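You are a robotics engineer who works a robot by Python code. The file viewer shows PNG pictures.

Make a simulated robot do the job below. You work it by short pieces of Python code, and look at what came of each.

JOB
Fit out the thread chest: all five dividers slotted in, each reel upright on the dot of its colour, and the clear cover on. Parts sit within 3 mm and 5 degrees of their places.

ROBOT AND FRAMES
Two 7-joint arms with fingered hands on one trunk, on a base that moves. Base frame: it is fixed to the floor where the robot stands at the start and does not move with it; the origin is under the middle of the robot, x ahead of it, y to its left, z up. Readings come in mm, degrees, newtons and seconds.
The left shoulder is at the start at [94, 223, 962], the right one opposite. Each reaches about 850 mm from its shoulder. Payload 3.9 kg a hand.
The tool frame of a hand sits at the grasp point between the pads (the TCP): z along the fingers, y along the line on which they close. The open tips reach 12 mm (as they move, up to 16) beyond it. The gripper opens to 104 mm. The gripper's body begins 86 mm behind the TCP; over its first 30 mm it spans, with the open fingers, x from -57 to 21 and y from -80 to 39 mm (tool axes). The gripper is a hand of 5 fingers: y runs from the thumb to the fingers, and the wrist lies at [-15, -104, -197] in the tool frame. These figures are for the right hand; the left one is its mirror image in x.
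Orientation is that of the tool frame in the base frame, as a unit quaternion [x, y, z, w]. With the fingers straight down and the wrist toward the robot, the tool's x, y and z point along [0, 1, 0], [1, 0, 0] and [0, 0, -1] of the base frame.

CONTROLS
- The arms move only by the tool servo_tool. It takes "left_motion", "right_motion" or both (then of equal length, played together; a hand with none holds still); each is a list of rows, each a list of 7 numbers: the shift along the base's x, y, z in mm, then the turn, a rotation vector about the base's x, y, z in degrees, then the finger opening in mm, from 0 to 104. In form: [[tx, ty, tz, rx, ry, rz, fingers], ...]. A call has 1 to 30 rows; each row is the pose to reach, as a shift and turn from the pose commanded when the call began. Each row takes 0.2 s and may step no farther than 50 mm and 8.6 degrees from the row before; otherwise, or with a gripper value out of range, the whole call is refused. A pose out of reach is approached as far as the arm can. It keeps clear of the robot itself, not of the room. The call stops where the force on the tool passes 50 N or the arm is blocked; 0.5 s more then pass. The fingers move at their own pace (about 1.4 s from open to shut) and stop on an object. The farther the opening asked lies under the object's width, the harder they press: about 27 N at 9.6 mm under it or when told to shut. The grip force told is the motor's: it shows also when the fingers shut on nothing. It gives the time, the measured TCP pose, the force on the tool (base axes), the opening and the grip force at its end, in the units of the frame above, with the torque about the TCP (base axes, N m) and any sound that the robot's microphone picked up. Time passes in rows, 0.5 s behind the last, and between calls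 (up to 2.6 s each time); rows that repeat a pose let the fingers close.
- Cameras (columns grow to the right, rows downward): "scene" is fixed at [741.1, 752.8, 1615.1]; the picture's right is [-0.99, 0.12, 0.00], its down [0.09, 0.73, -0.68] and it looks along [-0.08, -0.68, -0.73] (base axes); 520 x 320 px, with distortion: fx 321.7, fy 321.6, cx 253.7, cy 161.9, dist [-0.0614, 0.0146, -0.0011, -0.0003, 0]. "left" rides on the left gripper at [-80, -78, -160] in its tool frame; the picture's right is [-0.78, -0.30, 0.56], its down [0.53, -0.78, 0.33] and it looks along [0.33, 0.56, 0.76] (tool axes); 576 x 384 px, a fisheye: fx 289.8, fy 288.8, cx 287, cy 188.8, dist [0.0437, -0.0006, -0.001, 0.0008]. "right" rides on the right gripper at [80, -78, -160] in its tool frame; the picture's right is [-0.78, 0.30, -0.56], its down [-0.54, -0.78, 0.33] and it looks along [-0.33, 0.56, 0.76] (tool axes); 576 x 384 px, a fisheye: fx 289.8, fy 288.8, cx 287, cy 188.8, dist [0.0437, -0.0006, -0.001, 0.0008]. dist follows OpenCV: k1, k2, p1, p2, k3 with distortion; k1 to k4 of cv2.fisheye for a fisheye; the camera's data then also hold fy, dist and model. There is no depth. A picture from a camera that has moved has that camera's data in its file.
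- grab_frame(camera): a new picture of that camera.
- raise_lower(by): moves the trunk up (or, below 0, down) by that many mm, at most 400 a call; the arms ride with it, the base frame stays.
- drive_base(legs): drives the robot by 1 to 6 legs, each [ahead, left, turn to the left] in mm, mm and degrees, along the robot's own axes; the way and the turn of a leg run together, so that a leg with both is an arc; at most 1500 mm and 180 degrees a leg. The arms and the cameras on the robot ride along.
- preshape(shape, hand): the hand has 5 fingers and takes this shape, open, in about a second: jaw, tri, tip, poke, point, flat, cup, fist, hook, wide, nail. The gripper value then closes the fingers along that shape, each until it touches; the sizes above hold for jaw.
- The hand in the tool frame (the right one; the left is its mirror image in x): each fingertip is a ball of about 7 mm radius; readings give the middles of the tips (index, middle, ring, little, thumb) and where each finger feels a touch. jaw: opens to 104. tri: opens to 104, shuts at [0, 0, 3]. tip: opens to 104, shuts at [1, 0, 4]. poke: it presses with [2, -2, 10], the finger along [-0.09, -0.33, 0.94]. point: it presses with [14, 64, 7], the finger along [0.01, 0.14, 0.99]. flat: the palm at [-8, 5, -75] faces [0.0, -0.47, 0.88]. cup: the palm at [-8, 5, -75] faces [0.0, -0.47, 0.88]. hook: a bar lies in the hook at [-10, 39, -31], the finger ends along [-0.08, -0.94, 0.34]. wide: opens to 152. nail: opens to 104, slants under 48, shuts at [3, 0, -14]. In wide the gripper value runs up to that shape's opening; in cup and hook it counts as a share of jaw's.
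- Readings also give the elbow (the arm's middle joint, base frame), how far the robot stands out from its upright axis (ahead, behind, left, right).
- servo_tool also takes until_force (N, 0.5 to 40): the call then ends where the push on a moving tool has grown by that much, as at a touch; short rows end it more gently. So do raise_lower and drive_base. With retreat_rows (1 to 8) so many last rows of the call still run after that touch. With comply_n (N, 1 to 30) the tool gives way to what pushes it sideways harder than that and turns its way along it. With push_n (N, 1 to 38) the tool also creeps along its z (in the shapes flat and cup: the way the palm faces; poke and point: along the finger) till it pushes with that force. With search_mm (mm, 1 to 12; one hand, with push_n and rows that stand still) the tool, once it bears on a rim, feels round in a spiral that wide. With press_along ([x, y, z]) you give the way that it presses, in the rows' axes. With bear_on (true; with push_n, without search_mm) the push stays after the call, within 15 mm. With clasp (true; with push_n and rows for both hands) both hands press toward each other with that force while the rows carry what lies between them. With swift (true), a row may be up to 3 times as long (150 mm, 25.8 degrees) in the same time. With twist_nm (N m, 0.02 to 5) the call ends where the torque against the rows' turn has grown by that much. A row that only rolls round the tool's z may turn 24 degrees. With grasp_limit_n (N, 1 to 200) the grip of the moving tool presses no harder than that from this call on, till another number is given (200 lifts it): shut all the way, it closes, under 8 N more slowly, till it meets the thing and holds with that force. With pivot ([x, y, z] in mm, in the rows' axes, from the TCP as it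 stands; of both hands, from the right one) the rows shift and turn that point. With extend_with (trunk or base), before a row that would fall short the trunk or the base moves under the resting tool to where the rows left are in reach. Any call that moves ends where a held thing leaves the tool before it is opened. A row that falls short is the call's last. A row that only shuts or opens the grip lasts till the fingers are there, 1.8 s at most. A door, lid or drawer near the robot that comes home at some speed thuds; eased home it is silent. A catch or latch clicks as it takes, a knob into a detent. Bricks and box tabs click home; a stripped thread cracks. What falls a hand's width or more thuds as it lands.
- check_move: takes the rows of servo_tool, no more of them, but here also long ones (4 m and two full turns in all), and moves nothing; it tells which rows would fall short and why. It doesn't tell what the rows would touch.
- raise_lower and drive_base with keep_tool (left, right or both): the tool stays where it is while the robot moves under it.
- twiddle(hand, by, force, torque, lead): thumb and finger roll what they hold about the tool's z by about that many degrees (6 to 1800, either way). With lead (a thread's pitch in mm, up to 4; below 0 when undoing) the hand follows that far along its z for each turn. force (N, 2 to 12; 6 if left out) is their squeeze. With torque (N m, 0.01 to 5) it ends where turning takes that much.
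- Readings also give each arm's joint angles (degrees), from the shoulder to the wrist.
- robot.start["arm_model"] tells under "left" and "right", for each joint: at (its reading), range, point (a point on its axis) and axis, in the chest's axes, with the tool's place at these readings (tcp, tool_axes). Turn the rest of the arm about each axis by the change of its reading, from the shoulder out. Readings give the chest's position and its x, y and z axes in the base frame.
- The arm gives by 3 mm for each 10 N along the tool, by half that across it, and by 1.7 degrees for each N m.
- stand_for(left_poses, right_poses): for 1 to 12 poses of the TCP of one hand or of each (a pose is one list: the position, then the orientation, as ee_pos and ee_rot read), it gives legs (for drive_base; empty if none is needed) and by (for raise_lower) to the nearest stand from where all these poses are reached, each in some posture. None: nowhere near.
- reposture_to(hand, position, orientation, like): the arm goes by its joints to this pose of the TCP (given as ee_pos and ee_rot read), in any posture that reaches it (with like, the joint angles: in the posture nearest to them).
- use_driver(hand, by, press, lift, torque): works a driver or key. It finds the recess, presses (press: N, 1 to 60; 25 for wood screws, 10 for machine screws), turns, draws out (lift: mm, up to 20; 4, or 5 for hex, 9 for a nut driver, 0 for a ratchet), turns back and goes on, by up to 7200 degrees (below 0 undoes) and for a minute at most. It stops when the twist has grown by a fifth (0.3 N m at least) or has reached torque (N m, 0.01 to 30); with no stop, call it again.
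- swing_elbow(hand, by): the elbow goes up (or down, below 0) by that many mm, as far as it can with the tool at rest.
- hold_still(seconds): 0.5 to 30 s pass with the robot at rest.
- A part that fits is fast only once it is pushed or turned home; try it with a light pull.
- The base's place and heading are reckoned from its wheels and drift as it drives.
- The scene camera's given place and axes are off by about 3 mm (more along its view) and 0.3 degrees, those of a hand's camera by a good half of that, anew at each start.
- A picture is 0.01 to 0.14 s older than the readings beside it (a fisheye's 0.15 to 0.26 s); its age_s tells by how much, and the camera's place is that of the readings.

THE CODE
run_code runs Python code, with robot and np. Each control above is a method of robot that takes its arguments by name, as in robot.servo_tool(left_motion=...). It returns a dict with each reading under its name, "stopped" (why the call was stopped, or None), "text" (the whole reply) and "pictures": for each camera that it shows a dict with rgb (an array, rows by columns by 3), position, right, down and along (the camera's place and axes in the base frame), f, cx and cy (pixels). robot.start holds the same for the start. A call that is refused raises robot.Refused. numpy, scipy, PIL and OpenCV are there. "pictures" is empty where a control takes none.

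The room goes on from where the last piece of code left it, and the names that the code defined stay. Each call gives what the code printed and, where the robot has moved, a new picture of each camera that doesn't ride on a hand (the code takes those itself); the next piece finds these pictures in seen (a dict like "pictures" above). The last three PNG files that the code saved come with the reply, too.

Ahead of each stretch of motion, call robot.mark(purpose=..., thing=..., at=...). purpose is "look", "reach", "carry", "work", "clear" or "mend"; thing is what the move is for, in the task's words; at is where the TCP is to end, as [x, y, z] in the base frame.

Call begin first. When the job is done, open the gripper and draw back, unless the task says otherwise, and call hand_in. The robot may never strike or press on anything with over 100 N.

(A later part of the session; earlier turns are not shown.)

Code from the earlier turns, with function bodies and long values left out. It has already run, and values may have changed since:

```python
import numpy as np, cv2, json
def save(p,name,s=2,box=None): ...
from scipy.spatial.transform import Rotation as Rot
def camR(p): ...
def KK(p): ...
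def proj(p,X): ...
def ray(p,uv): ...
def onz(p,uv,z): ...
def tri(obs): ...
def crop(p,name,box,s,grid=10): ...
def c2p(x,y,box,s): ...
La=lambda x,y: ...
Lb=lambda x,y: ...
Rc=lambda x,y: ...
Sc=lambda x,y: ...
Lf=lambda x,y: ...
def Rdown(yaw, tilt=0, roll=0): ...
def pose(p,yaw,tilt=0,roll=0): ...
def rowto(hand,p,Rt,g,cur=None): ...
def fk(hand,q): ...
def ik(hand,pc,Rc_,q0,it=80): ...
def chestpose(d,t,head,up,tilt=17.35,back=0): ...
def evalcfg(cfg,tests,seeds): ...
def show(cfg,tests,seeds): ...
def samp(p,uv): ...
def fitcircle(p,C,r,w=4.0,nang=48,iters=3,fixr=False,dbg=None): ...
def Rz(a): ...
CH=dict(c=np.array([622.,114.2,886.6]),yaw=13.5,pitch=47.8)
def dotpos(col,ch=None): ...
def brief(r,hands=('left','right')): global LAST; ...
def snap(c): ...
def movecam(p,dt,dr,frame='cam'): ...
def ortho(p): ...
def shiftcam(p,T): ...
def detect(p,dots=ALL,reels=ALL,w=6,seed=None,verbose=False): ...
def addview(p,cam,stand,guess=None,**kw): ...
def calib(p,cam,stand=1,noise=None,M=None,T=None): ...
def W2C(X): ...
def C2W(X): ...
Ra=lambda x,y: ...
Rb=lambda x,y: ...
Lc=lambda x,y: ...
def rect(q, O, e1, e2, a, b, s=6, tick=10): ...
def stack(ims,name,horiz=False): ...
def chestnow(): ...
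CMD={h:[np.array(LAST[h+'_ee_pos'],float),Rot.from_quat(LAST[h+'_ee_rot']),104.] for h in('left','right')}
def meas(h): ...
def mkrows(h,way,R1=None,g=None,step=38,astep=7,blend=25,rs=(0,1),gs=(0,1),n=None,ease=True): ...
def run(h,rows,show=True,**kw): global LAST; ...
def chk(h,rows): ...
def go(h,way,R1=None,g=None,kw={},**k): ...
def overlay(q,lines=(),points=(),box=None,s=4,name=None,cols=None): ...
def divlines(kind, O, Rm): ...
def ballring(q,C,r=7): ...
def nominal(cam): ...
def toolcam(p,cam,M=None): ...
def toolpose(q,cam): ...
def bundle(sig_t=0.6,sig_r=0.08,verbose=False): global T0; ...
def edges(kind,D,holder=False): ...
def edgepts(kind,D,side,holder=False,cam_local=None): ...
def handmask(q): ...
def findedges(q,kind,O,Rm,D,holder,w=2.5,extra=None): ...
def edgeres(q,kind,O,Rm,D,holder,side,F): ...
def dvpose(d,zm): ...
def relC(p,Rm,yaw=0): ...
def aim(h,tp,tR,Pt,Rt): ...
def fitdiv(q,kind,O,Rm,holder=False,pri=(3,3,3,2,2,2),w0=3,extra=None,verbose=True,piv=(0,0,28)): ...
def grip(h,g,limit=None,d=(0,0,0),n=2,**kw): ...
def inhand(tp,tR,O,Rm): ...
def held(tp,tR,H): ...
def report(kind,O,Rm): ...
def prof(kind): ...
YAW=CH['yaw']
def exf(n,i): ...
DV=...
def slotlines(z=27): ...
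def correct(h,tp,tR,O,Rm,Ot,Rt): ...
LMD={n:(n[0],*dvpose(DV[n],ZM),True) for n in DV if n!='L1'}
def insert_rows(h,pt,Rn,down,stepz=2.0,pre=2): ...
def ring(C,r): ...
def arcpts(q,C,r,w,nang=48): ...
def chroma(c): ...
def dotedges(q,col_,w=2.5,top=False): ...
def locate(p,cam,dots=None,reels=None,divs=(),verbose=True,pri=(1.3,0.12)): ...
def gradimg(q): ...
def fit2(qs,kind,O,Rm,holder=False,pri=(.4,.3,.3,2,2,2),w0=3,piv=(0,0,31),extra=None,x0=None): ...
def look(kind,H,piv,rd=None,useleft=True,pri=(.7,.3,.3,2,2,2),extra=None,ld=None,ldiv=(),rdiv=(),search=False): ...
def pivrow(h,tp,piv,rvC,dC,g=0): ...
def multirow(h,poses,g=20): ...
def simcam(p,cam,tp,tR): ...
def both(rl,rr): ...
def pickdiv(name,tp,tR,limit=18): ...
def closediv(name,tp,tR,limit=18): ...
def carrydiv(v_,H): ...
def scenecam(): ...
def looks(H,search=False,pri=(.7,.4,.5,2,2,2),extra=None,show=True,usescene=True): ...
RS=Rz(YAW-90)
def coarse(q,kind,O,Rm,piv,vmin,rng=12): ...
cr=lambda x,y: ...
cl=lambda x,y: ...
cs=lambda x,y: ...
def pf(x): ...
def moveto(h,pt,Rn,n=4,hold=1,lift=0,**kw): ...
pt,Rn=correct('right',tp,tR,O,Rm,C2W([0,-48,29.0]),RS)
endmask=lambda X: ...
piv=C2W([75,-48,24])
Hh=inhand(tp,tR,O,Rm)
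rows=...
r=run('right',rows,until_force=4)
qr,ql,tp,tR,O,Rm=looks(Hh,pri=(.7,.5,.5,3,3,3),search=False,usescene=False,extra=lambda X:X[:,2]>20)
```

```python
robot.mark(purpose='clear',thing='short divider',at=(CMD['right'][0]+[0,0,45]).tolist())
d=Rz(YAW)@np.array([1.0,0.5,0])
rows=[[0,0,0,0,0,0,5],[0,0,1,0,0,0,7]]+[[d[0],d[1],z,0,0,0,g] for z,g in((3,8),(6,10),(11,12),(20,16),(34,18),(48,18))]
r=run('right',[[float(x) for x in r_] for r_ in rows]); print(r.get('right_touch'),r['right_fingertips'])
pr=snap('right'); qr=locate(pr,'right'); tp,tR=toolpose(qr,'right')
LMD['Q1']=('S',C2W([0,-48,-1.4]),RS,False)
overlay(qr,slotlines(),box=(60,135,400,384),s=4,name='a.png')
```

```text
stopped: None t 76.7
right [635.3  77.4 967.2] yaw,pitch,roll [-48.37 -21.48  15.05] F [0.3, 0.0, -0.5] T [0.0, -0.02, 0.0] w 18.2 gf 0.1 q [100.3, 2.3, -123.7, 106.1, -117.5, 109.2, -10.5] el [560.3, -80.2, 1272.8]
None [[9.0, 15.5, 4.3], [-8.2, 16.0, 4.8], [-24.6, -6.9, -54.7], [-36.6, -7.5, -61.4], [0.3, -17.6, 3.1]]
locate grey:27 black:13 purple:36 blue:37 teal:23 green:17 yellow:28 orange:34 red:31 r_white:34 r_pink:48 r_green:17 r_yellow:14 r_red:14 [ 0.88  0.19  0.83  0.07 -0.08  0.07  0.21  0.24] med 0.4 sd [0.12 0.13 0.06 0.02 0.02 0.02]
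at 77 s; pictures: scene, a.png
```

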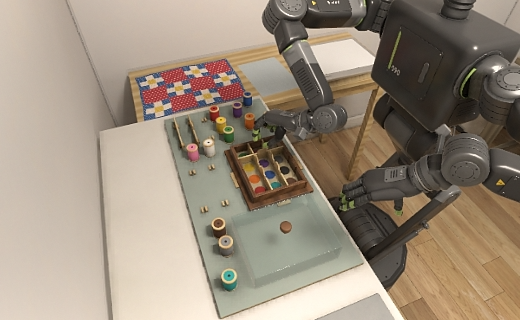

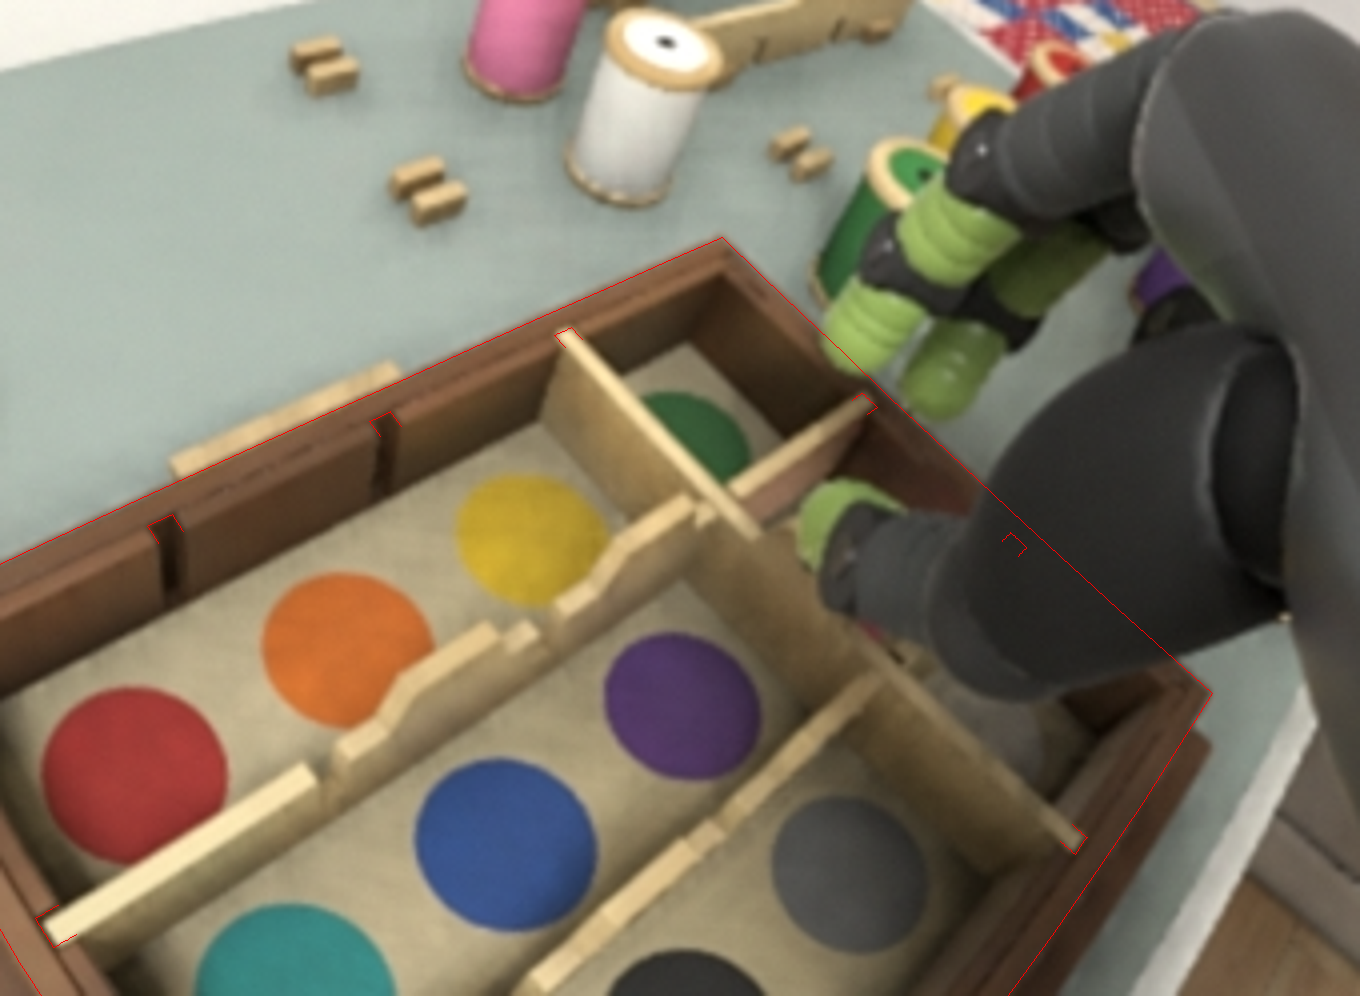

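```python
ZG=16.5
def reachdiv(name,tp,tR,lift=12):
    d=DV[name]; G=C2W([d[0],d[1],ZG])
    robot.mark(purpose='reach',thing='short divider',at=G.tolist())
    p0=CMD['right'][0]; off=p0-tp; CMD['right'][0]=tp.copy(); CMD['right'][1]=tR; p0=tp
    top=max(W2C(p0)[2]+lift,90)
    rows=mkrows('right',[np.r_[p0[:2],CH['c'][2]+top],G+[0,0,75],G+[0,0,26]],Rdown(YAW),18,step=34,astep=7.5,blend=22,rs=(0.05,.82))
    t=chk('right',rows); print(len(rows),t)
    if 'every row' not in t: return
    r=run('right',rows)
    PB=snap('right'); q=locate(PB,'right',divs=[k for k in('S1','S2','S3') if k in LMD]); tp,tR=toolpose(q,'right'); print('tool',relC(tp,tR),'reading',relC(*meas('right')))
    return q,tp,tR
def pickdiv(name,tp,tR):
    d=DV[name]
    pt,Rt=aim('right',tp,tR,C2W([d[0],d[1],ZG]),Rdown(YAW))
    p0=CMD['right'][0]; pt[:2]=p0[:2]+(pt[:2]-p0[:2])*0.8
    r=go('right',[np.r_[pt[:2],p0[2]-8],pt],Rt,14,step=12,blend=6,gs=(.2,1),rs=(0,.5))
    PB=snap('right'); q=locate(PB,'right',divs=[k for k in('S1','S2','S3') if k in LMD]); tp,tR=toolpose(q,'right'); print('tool',relC(tp,tR),'reading',relC(*meas('right')))
    save(PB,'r.png',2)
    return q,tp,tR
q,tp,tR=reachdiv('S2',tp,tR)
if np.linalg.norm(W2C(tp)[:2]-DV['S2'][:2])<5: q,tp,tR=pickdiv('S2',tp,tR)
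```

```text
14 every row is in reach
stopped: None t 80.1
right [848.7 -86.5 929. ] yaw,pitch,roll [13.65 -0.16 -0.02] F [-0.4, 0.1, -0.2] T [0.0, 0.02, 0.02] w 18.2 gf 0.1 q [98.7, 42.9, -122.9, 78.1, -109.2, 35.9, -128.1] el [538.0, -310.6, 1255.0]
locate r_white:48 r_pink:48 r_green:48 r_yellow:30 [ 1.59 -2.17 -0.03 -0.3   0.11 -0.23  0.    0.45] med 0.19 sd [0.31 0.36 0.18 0.09 0.11 0.07]
tool (array([ 172.96, -251.  ,   44.35]), array([-0.26,  0.15,  0.18])) reading (array([ 173.39, -249.98,   44.16]), array([-0.02, -0.16,  0.18]))
stopped: None t 81.3
right [845.9 -87.6 902.3] yaw,pitch,roll [13.65 -0.16 -0.02] F [0.2, -0.6, 0.0] T [-0.04, 0.02, 0.0] w 14.3 gf 0.1 q [95.3, 42.2, -123.1, 77.1, -113.0, 33.7, -124.9] el [540.4, -304.2, 1237.5]
locate r_white:48 r_pink:48 r_green:40 r_yellow:24 [ 0.9  -0.18  0.61 -0.15  0.17 -0.19  0.    0.46] med 0.24 sd [0.27 0.27 0.15 0.08 0.11 0.06]
tool (array([ 169.87, -249.15,   15.54]), array([-0.28,  0.07,  0.2 ])) reading (array([ 170.41, -250.4 ,   17.46]), array([-0.02, -0.16,  0.18]))
at 81 s; pictures: scene, r.png
```

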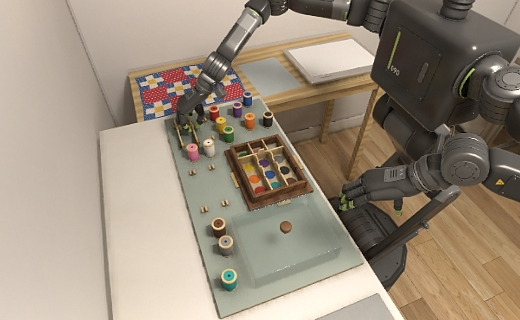

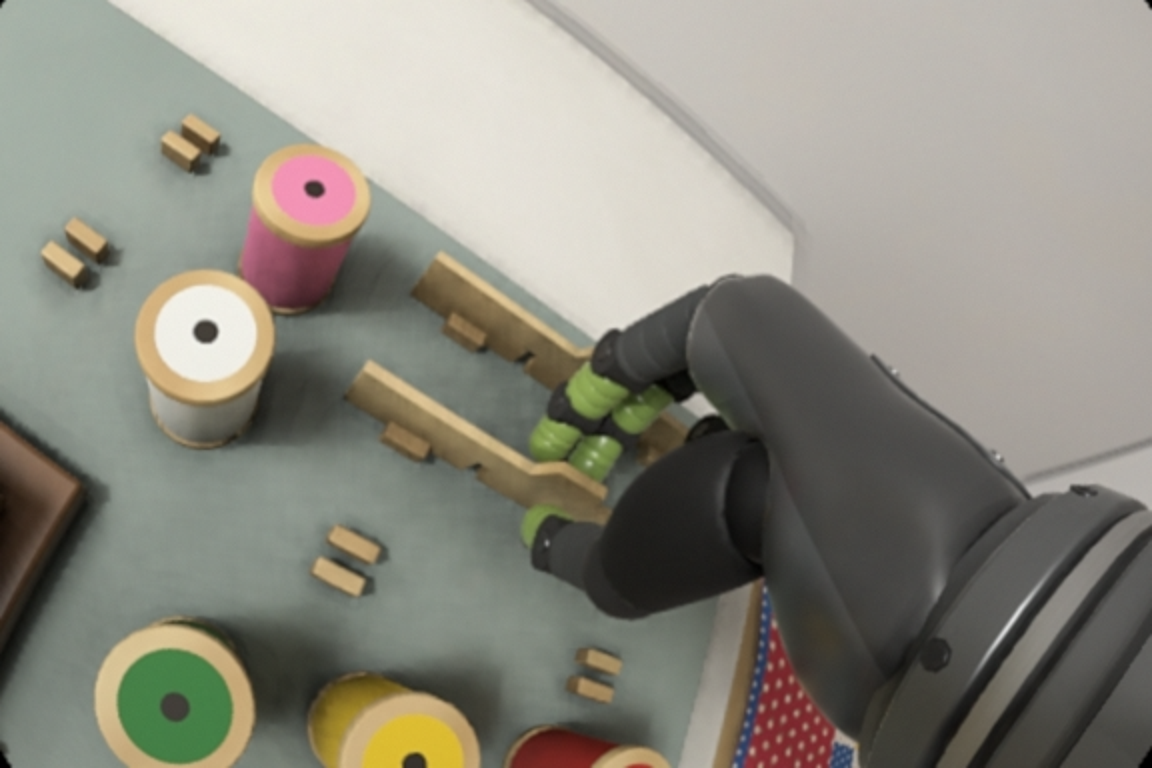

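```python
def closediv(name,tp,tR,limit=9):
    rows=[[0,0,0,0,0,0,0]]*3
    r=run('right',rows,grasp_limit_n=limit); print(r['right_touch'],r['right_fingertips'])
    L_=LMD.pop(name)
    PC=snap('right'); q=locate(PC,'right',divs=[k for k in('S1','S2','S3') if k in LMD]); tp,tR=toolpose(q,'right'); print('tool',relC(tp,tR),'reading',relC(*meas('right')))
    H=inhand(tp,tR,L_[1],Rz(YAW)); print('in hand',H[0])
    return r,H
def carrydiv(v_,H):
    p0=CMD['right'][0]; Rt=Rdown(YAW-90)
    T=C2W([0,v_,32.5])-Rt.apply(H[0])
    robot.mark(purpose='carry',thing='short divider',at=(T-[0,0,34]).tolist())
    rows=mkrows('right',[p0+[0,0,78],T+[0,0,32],T],Rt,step=30,astep=7.5,blend=22,rs=(.13,.88))
    rows=[[0,0,3.,0,0,0,0],[0,0,8.,0,0,0,0]]+[x for x in rows if np.linalg.norm(x[:3])>12]; rows+=[rows[-1]]
    t=chk('right',rows); print(len(rows),t)
    if 'every row' in t: return run('right',rows)
r,H_g=closediv('S2',tp,tR)
if all(r['right_touch'][i] is not None for i in(0,1,4)):
    r=carrydiv(0,H_g); print(r['right_touch'],r['right_fingertips'])
    H_g=(H_g[0],Rdown(0).inv().as_matrix())
    qr,ql,tp,tR,O,Rm=looks(H_g,search=True,pri=(1,.7,.7,3,3,3))
```

```text
stopped: None t 83.1
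right [845.3 -87.3 901.2] yaw,pitch,roll [13.56 -0.16 -0.02] F [1.6, 0.5, 1.0] T [-0.01, -0.06, -0.04] w 0.0 gf 9.2 q [95.3, 42.2, -123.1, 77.1, -113.1, 33.8, -124.7] el [540.4, -304.2, 1237.5]
[[8.9, -0.1, 5.4], [-8.6, 0.1, 3.4], None, None, [0.4, -4.0, 1.5]] [[9.6, 4.1, 5.1], [-9.4, 5.0, 3.3], [-23.8, -6.9, -63.4], [-36.5, -8.8, -67.9], [0.6, -10.0, 2.7]]
locate r_white:48 r_pink:48 r_green:40 r_yellow:25 [-0.38  0.4  -0.23 -0.29  0.06 -0.2  -0.    0.45] med 0.25 sd [0.22 0.27 0.13 0.08 0.09 0.06]
tool (array([ 169.91, -249.65,   16.04]), array([-0.28, -0.04,  0.04])) reading (array([ 169.9 , -249.96,   16.36]), array([-0.02, -0.16,  0.09]))
in hand [-0.18  0.15 28.71]
20 every row is in reach
stopped: None t 87.3
right [623.2 117.  947.6] yaw,pitch,roll [-76.33  -0.11  -0.01] F [1.0, -0.2, 0.5] T [0.01, 0.04, -0.03] w 0.0 gf 8.8 q [96.7, 0.4, -113.8, 79.1, -87.9, 104.1, -14.1] el [559.9, -69.1, 1255.8]
[[7.8, -1.5, 3.6], [-10.7, 1.2, 3.7], None, None, [0.7, -4.4, 2.6]] [[9.8, 3.5, 4.4], [-9.3, 5.7, 2.8], [-23.9, -4.6, -65.5], [-36.6, -5.2, -70.4], [0.5, -9.1, 3.3]]
locate black:27 brown:26 blue:32 teal:37 orange:20 red:28 r_white:38 r_black:13 r_pink:48 r_purple:36 r_green:48 r_yellow:31 r_orange:47 r_red:37 [ 2.19 -1.25 -1.16 -0.13 -0.11 -0.08  0.23  0.14] med 0.59 sd [0.09 0.13 0.06 0.02 0.02 0.01]
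locate white:9 grey:26 black:31 brown:17 blue:15 r_grey:19 r_brown:48 [ 3.09 -0.37 -1.49 -0.02 -0.28 -0.06  0.11  0.09] med 0.49 sd [0.76 0.37 0.25 0.05 0.08 0.04]
tool (array([-0.35,  0.53, 66.25]), array([-0.18,  0.02,  0.28]))
 if unmoved in hand:  bottom ends [74.61  0.65 37.52] [-75.69  -0.08  37.57] top ends [74.62  0.74 66.2 ] [-75.68   0.01  66.25]
coarse [ 3.65  0.    2.   11.  ]
fit n [46] dx [-2.26 -0.06 -0.6  -0.3   0.47  8.33] med 0.09 sd [0.42 0.11 1.02 0.5  0.24 0.22]
  bottom ends [73.51 14.03 36.53] [-75.1   -8.46  37.35] top ends [73.69 13.89 65.2 ] [-74.93  -8.6   66.02]
fit n [48, 65, 68] dx [-1.65 -0.15 -2.43  0.76  0.47  8.66] med 0.16 sd [0.13 0.07 0.16 0.17 0.16 0.14]
  bottom ends [73.93 13.89 36.09] [-74.54  -9.46  34.13] top ends [73.58 13.71 64.76] [-74.89  -9.64  62.8 ]
at 87 s; pictures: scene, a.png, b.png
```

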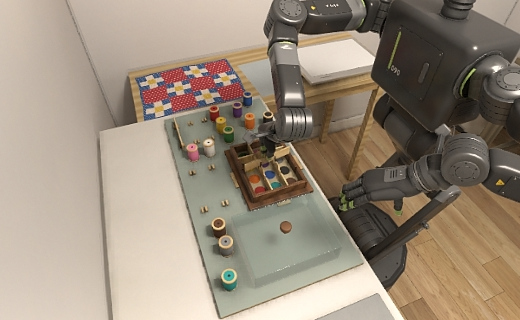

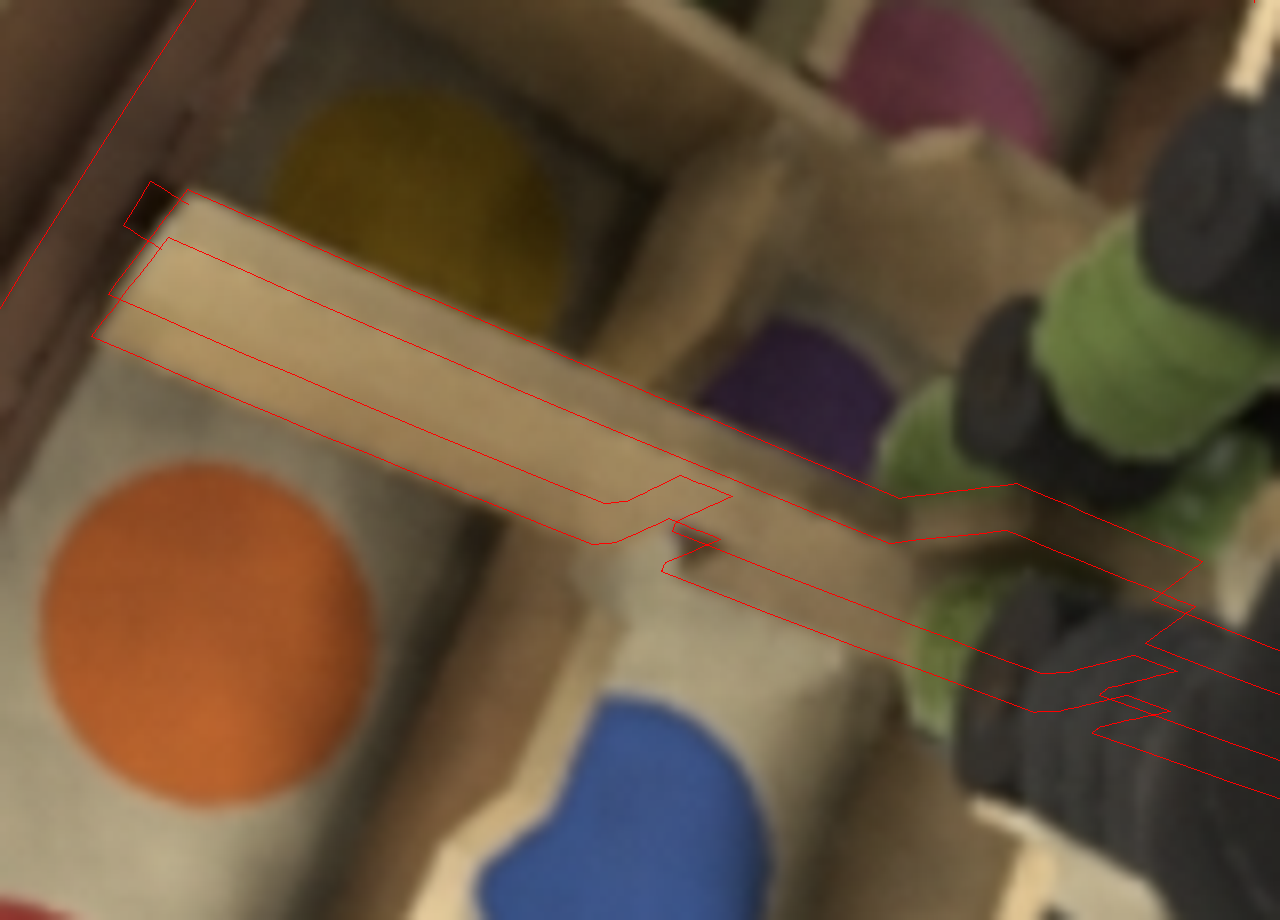

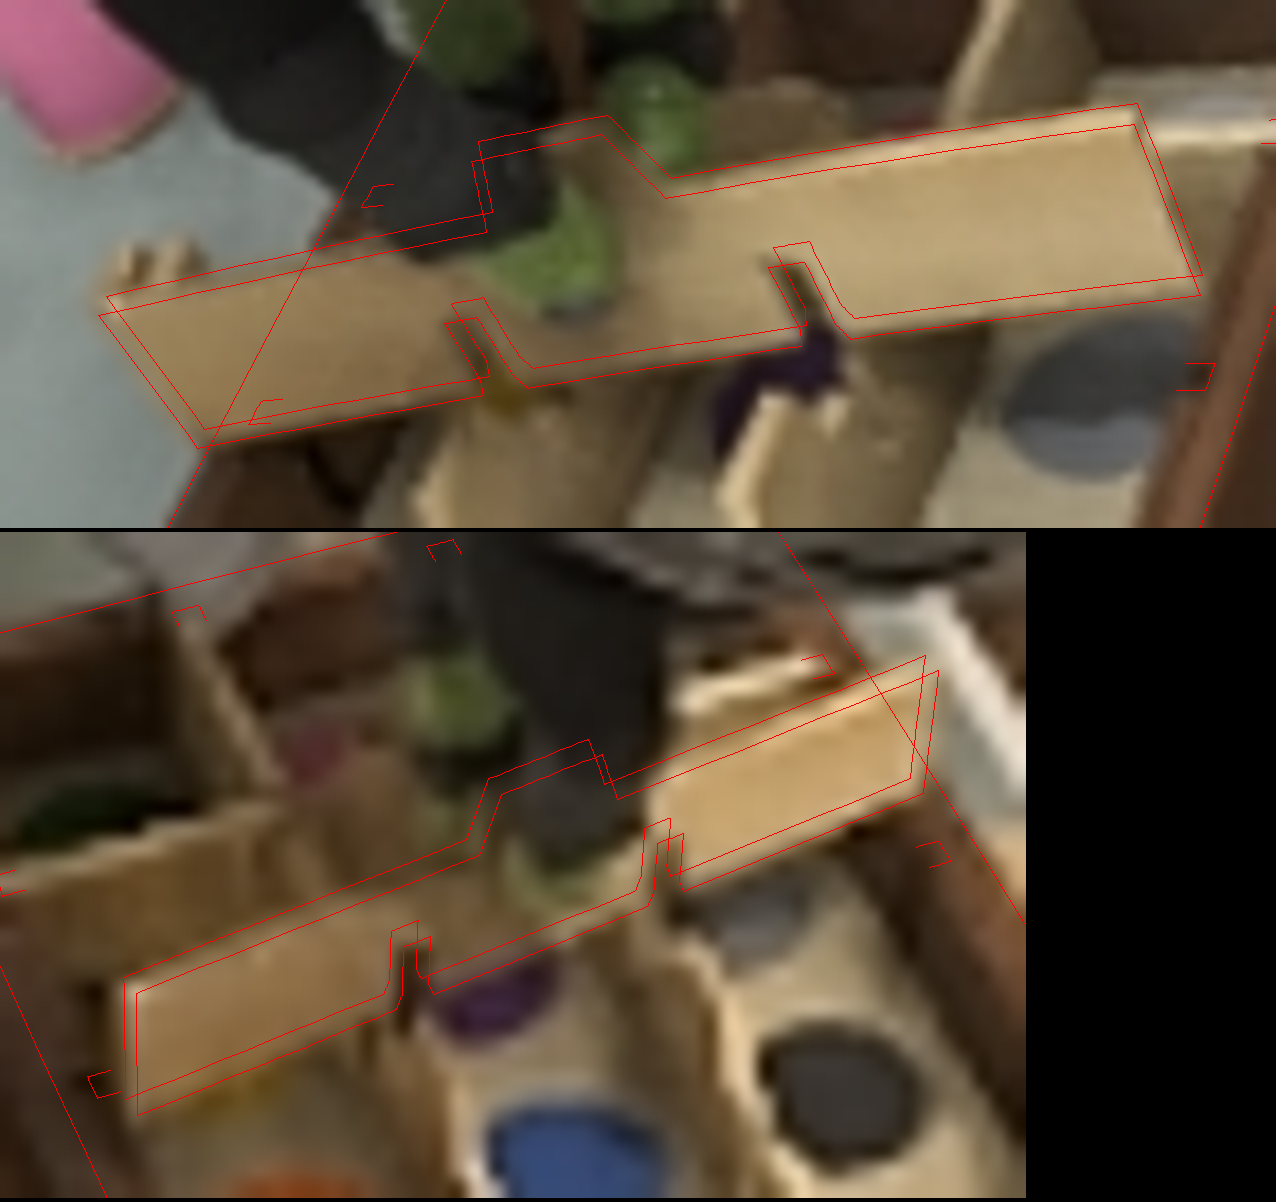

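```python
Hh=inhand(tp,tR,O,Rm); print(Hh[0])
pt,Rn=correct('right',tp,tR,O,Rm,C2W([0,0,29.8]),RS)
r=moveto('right',pt,Rn,n=5,lift=2)
qr,ql,tp,tR,O,Rm=looks(Hh,pri=(.7,.5,.5,3,3,3),search=True)
```

```text
[ 0.06 -1.78 31.14]
stopped: None t 88.8
right [623.5 115.1 943.3] yaw,pitch,roll [-85.3   -0.31  -0.82] F [-0.6, -0.3, -0.9] T [0.0, 0.01, -0.04] w 0.0 gf 8.7 q [94.8, -0.2, -113.2, 73.9, -84.4, 105.9, -9.8] el [556.6, -65.3, 1247.4]
[[8.4, -1.7, 5.2], [-10.6, 1.0, 3.2], None, None, [0.0, -3.3, 2.6]] [[9.8, 3.5, 4.4], [-9.3, 5.7, 2.8], [-23.9, -4.6, -65.5], [-36.6, -5.2, -70.4], [0.5, -9.1, 3.3]]
locate black:18 brown:23 blue:31 teal:30 orange:22 red:29 r_white:48 r_black:27 r_pink:48 r_purple:46 r_green:48 r_yellow:34 r_orange:48 r_red:21 [ 0.91  1.13 -0.6  -0.02 -0.1  -0.15  0.23  0.16] med 0.63 sd [0.08 0.13 0.06 0.02 0.02 0.01]
locate white:10 grey:14 black:31 brown:17 blue:19 r_grey:19 r_brown:48 [ 2.17 -0.04 -1.85  0.01 -0.2  -0.01  0.11  0.07] med 0.42 sd [0.75 0.35 0.24 0.05 0.07 0.04]
tool (array([ 0.65, -1.16, 58.39]), array([-0.19,  0.79, -8.65]))
 if unmoved in hand:  bottom ends [75.69  0.53 27.23] [-74.61   0.51  27.26] top ends [75.7   0.39 55.91] [-74.61   0.37  55.93]
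coarse [4.29 0.   0.   0.  ]
fit n [48] dx [-0.01 -0.04  0.11 -0.65  0.37 -0.48] med 0.08 sd [0.21 0.11 0.49 0.49 0.18 0.22]
  bottom ends [75.29  0.12 26.5 ] [-75.     1.34  28.23] top ends [75.62 -0.2  55.17] [-74.67   1.02  56.9 ]
fit n [47, 55, 68] dx [-0.86  0.17  1.85 -0.42 -0.31 -0.49] med 0.18 sd [0.13 0.07 0.19 0.22 0.18 0.15]
  bottom ends [75.63  0.58 28.53] [-74.67   1.84  29.67] top ends [75.84  0.59 57.2 ] [-74.45   1.85  58.34]
at 89 s; pictures: scene, a.png, b.png
```

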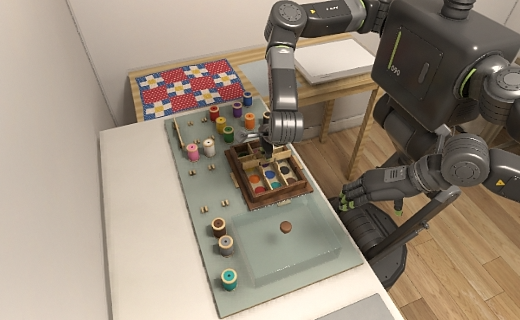

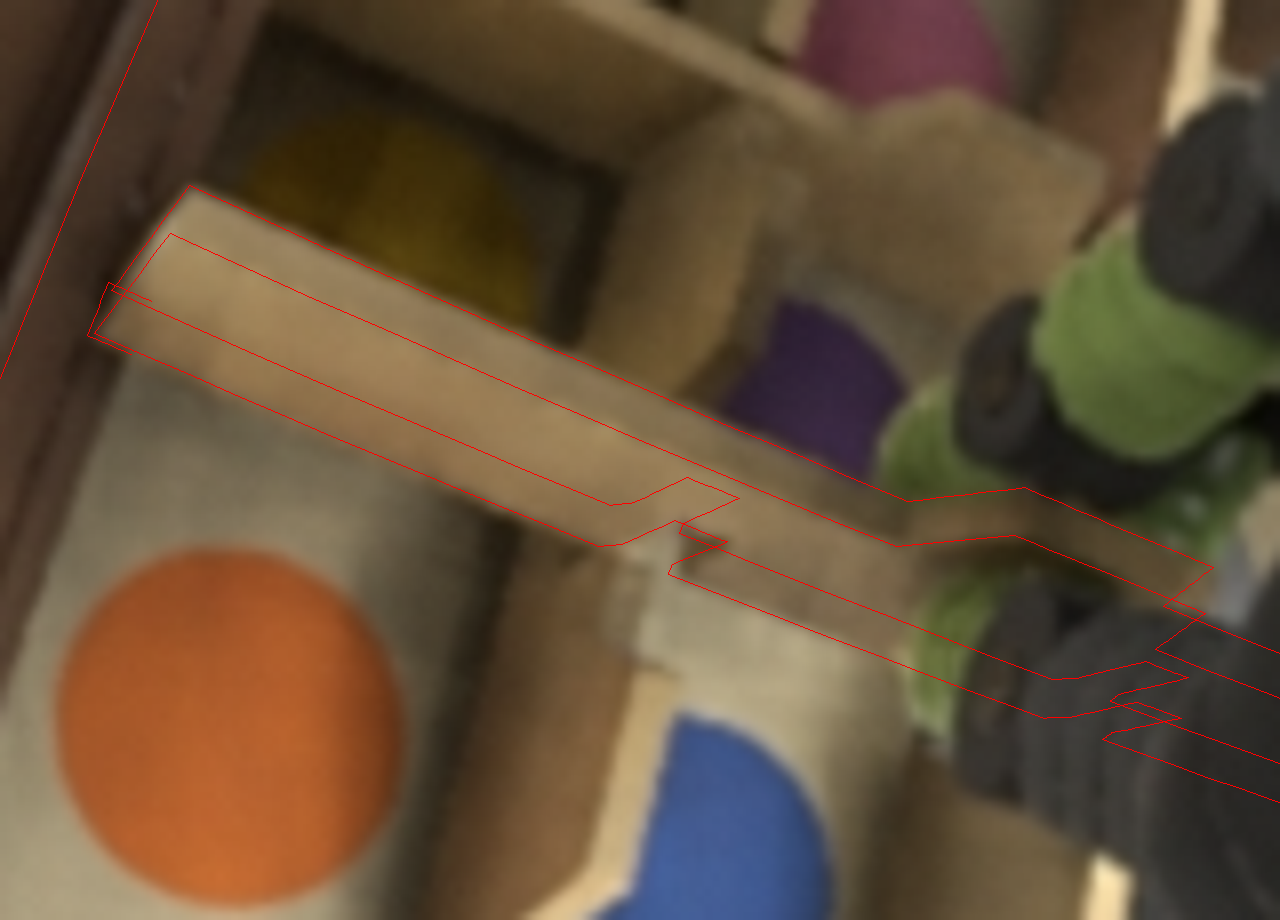

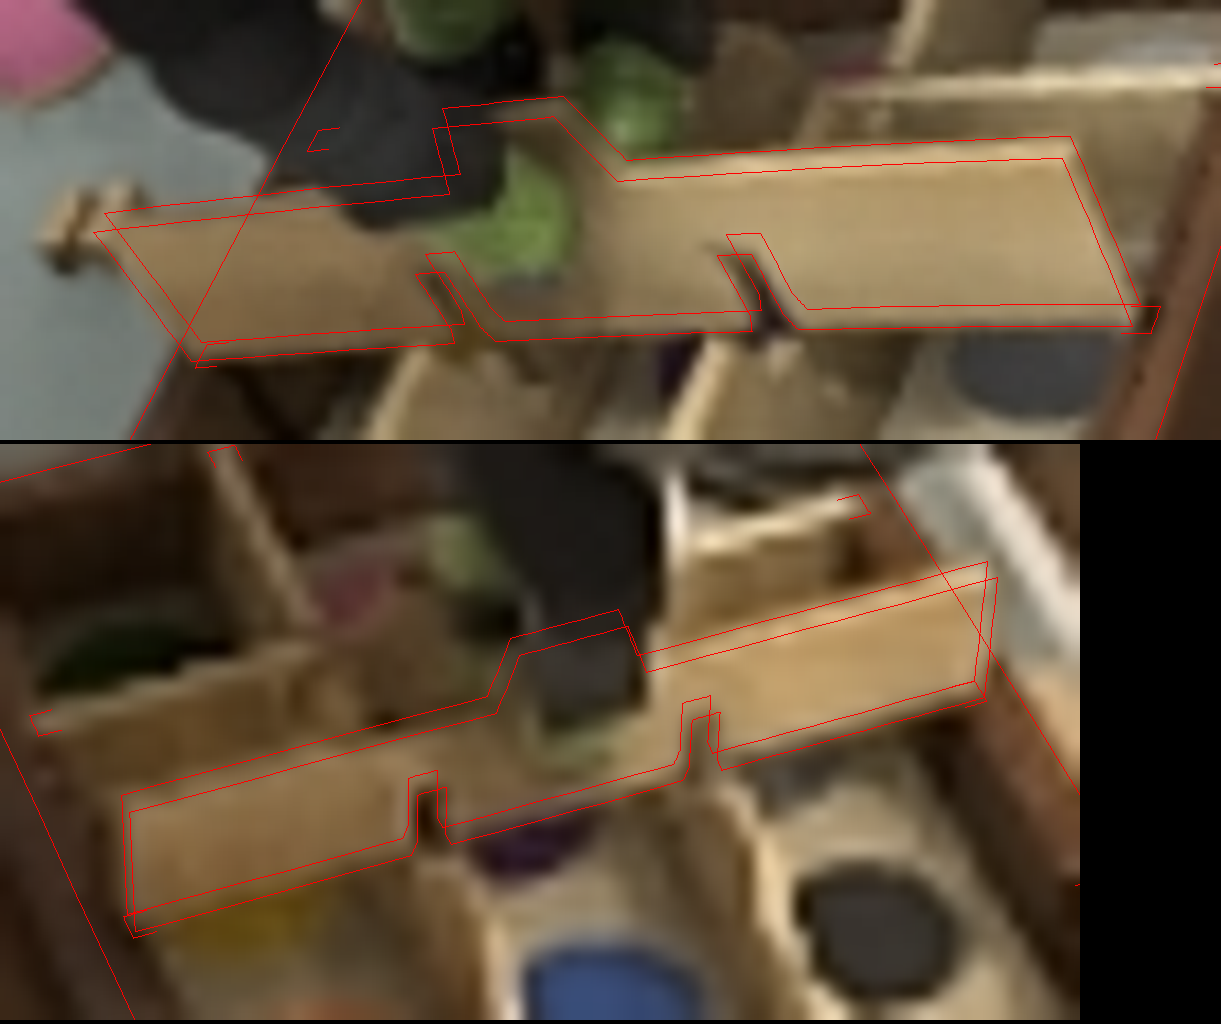

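```python
Hh=inhand(tp,tR,O,Rm); print(Hh[0])
pt,Rn=correct('right',tp,tR,O,Rm,C2W([0.2,0,29.0]),RS)
rows=insert_rows('right',pt,Rn,5,stepz=1.7); rows+=[rows[-1]]
r=run('right',rows); print(r['right_touch'],r['right_fingertips'])
qr,ql,tp,tR,O,Rm=looks(Hh,pri=(.7,.5,.5,3,3,3),search=True,extra=endmask)
```

```text
[-0.13 -2.44 29.28]
stopped: None t 90.3
right [624.9 114.2 940.6] yaw,pitch,roll [-85.07  -0.57  -0.14] F [-1.0, -0.3, 6.2] T [-0.03, 0.0, -0.01] w 0.0 gf 8.9 q [94.6, -0.2, -113.5, 74.2, -84.9, 105.6, -9.3] el [560.4, -63.8, 1242.9]
[[7.8, -1.3, 4.2], [-10.2, 1.1, 3.2], None, None, [0.1, -2.7, 2.9]] [[7.9, 4.0, 4.8], [-9.9, 5.8, 2.8], [-23.9, -4.6, -65.5], [-36.6, -5.2, -70.4], [0.5, -9.1, 3.3]]
locate black:18 brown:21 blue:31 teal:32 orange:24 red:32 r_white:48 r_black:27 r_pink:48 r_purple:39 r_green:48 r_yellow:30 r_orange:48 r_red:13 [-0.06  0.75 -0.41 -0.07 -0.08 -0.09  0.22  0.17] med 0.64 sd [0.08 0.13 0.06 0.02 0.02 0.01]
locate white:11 grey:13 black:31 brown:17 blue:12 r_grey:20 r_brown:48 [ 1.76  1.59 -3.22  0.07 -0.13  0.14  0.15  0.12] med 0.46 sd [0.78 0.4  0.27 0.05 0.08 0.04]
tool (array([-0.01, -2.56, 55.64]), array([-0.49,  0.22, -8.59]))
 if unmoved in hand:  bottom ends [75.25 -0.91 26.48] [-75.05   0.18  26.18] top ends [75.19 -0.73 55.16] [-75.11   0.36  54.86]
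coarse [ 4.45  0.    0.   -3.  ]
fit n [43] dx [ 0.35  0.01  0.08 -0.56  0.32 -2.85] med 0.09 sd [0.22 0.14 0.49 0.86 0.22 0.38]
  bottom ends [74.83 -4.81 25.84] [-75.23   3.76  26.99] top ends [75.05 -4.8  54.52] [-75.     3.77  55.67]
fit n [45, 50, 61] dx [-0.16  0.13  1.01 -0.01 -0.2  -2.7 ] med 0.18 sd [0.14 0.09 0.2  0.25 0.17 0.17]
  bottom ends [75.26 -4.38 27.51] [-74.83   3.78  27.19] top ends [75.21 -4.1  56.18] [-74.87   4.06  55.86]
at 90 s; pictures: scene, a.png, b.png
```

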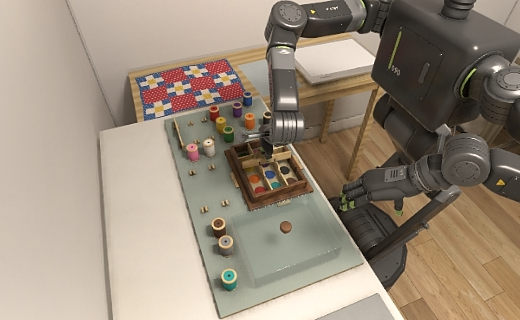

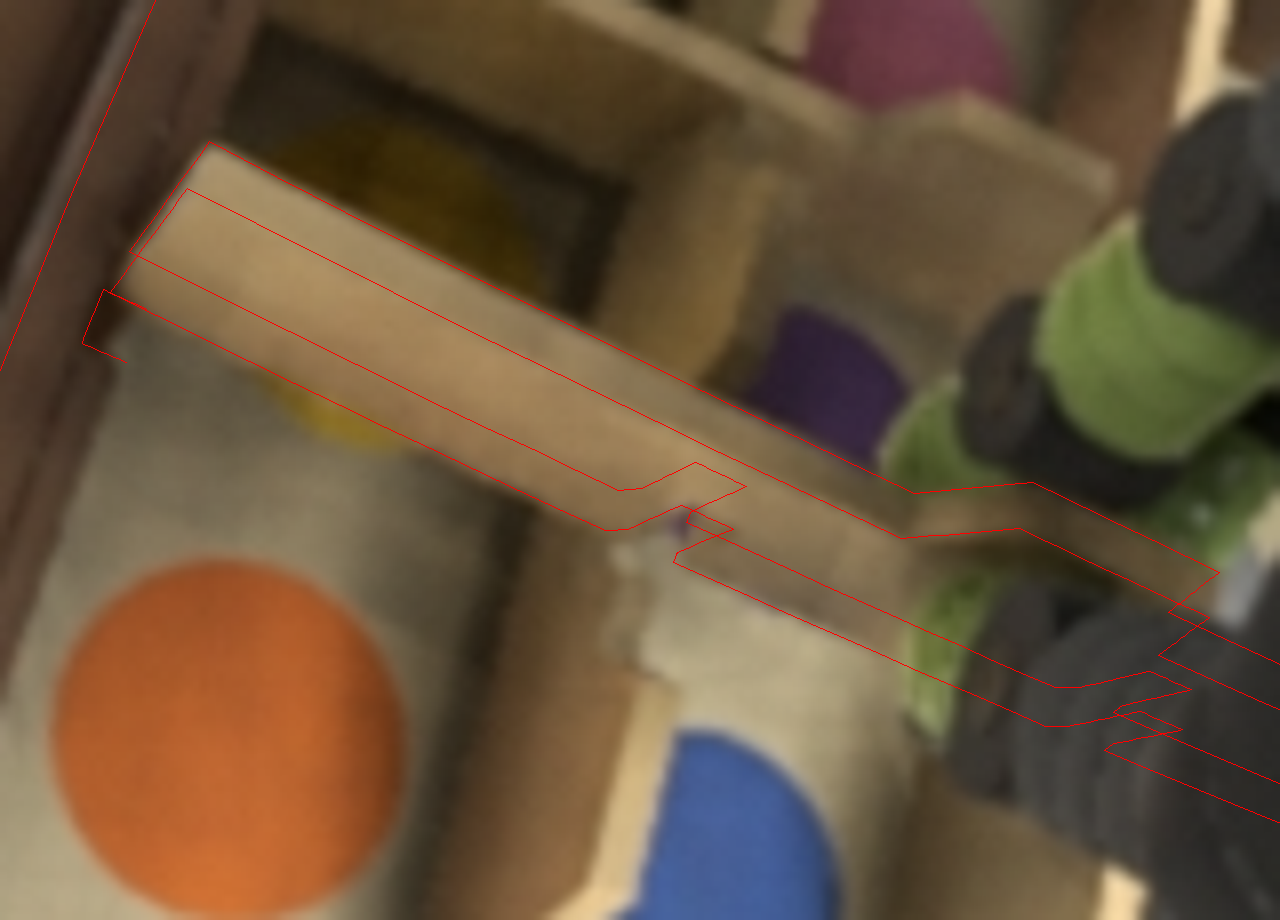

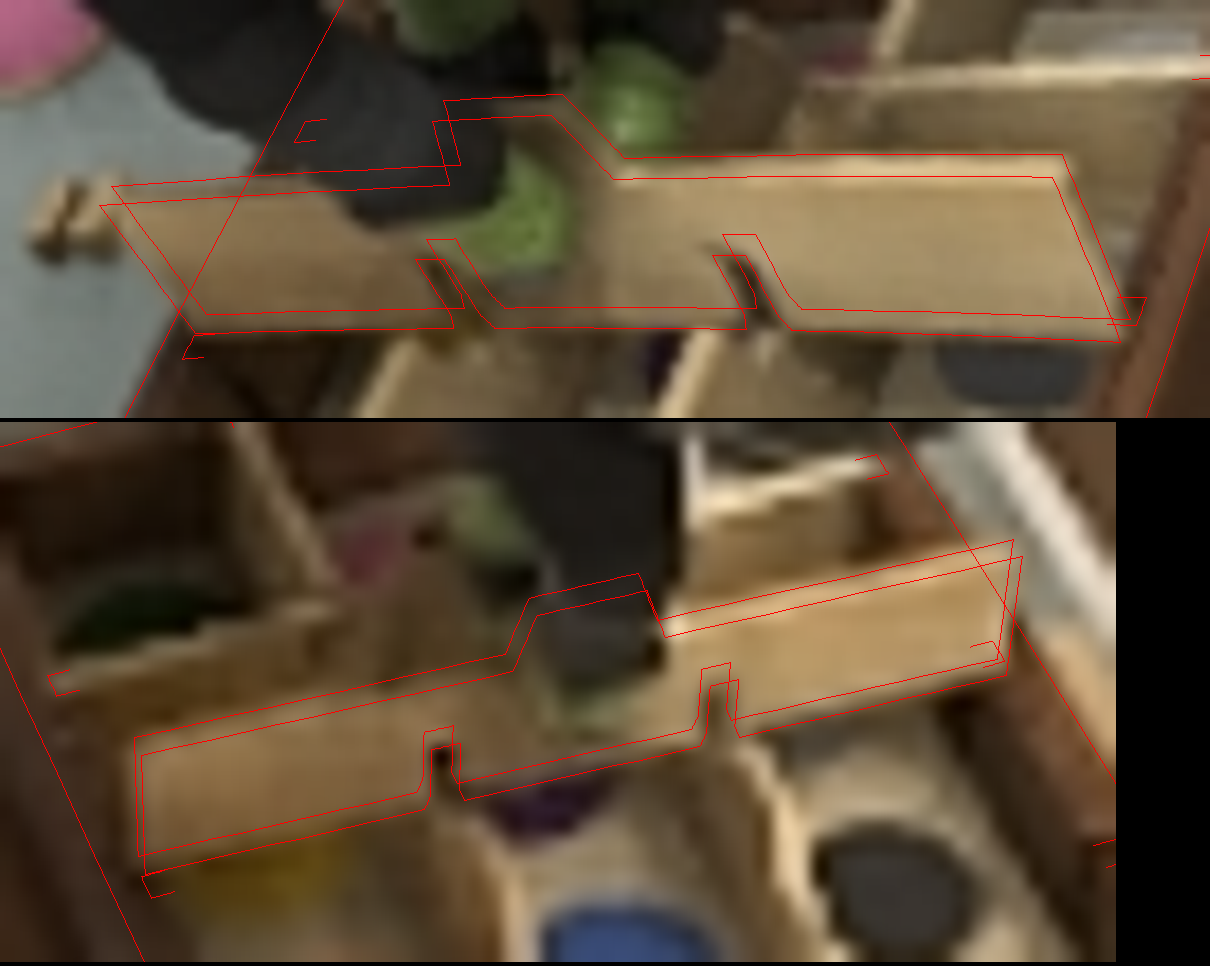

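```python
Hh=inhand(tp,tR,O,Rm)
def pivrow2(tp,steps,g=0):
    # steps: list of (pivot, rotvec in chest axes, shift in chest axes), applied in order
    p=tp.copy(); Rt=Rot.identity()
    for piv,rv,d in steps:
        dR=Rot.from_rotvec(Rz(YAW)@np.array(rv,float),degrees=True); p=piv+dR.apply(p-piv)+Rz(YAW)@np.array(d,float); Rt=dR*Rt
    return [float(x) for x in np.r_[p-tp,Rt.as_rotvec(degrees=True),g]]
far=C2W([75,-4,27]); mid=C2W([0,0,27])
rows=[pivrow2(tp,[(far,[0,2.2*a,0],[0,0,0.6*a]),(mid,[0,0,3.5*s],[0,0.2*s,-1.6*s])]) for a,s in zip([.6,1]+[1]*9,[0,0.1,.25,.4,.52,.62,.72,.8,.88,.95,1])]; rows+=[rows[-1]]
r=run('right',rows); print(r['right_touch'],r['right_fingertips'])
qr,ql,tp,tR,O,Rm=looks(Hh,pri=(.7,.5,.5,3,3,3),search=True,extra=endmask)
```

```text
stopped: None t 92.8
right [625.6 113.5 942.3] yaw,pitch,roll [-81.49  -0.86  -2.36] F [-0.1, 0.3, 2.4] T [0.0, -0.03, -0.04] w 0.0 gf 9.5 q [94.7, -0.3, -113.7, 73.9, -85.4, 105.8, -14.0] el [555.7, -63.6, 1245.5]
[[8.9, -0.2, 4.3], [-9.9, 0.1, 2.9], None, None, [-0.9, -3.8, 3.5]] [[9.5, 3.7, 4.9], [-9.9, 5.8, 2.8], [-23.9, -4.6, -65.5], [-36.6, -5.2, -70.4], [0.5, -9.1, 3.3]]
locate black:21 brown:22 blue:31 teal:30 orange:20 red:31 r_white:48 r_black:23 r_pink:29 r_purple:48 r_blue:8 r_green:48 r_yellow:34 r_orange:48 r_red:35 [ 1.17 -0.3   0.48 -0.27 -0.03  0.24  0.24  0.14] med 0.58 sd [0.09 0.11 0.06 0.02 0.02 0.01]
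locate white:11 grey:15 black:31 brown:17 blue:14 r_grey:21 r_brown:48 [ 1.93  1.96 -3.33  0.1  -0.14  0.12  0.15  0.05] med 0.43 sd [0.79 0.38 0.26 0.05 0.08 0.05]
tool (array([ 1.14, -3.02, 56.08]), array([-0.7 ,  2.36, -5.21]))
 if unmoved in hand:  bottom ends [75.27 -0.48 25.13] [-74.94  -1.13  30.47] top ends [76.29 -0.15 53.79] [-73.92  -0.81  59.13]
coarse [ 4.06  1.5   2.   -2.5 ]
fit n [43] dx [ 0.2  -0.06  0.03  2.53  0.54 -1.54] med 0.08 sd [0.22 0.13 0.48 0.96 0.23 0.44]
  bottom ends [76.61 -2.39 28.48] [-73.66   0.94  27.14] top ends [76.35 -2.33 57.15] [-73.91   1.01  55.82]
fit n [43, 49, 60] dx [ 0.28 -0.02 -0.33  2.82  0.33 -1.47] med 0.18 sd [0.13 0.09 0.21 0.27 0.17 0.17]
  bottom ends [76.79 -2.49 28.5 ] [-73.47   0.65  26.41] top ends [76.4  -2.31 57.17] [-73.86   0.82  55.08]
at 93 s; pictures: scene, a.png, b.png
```

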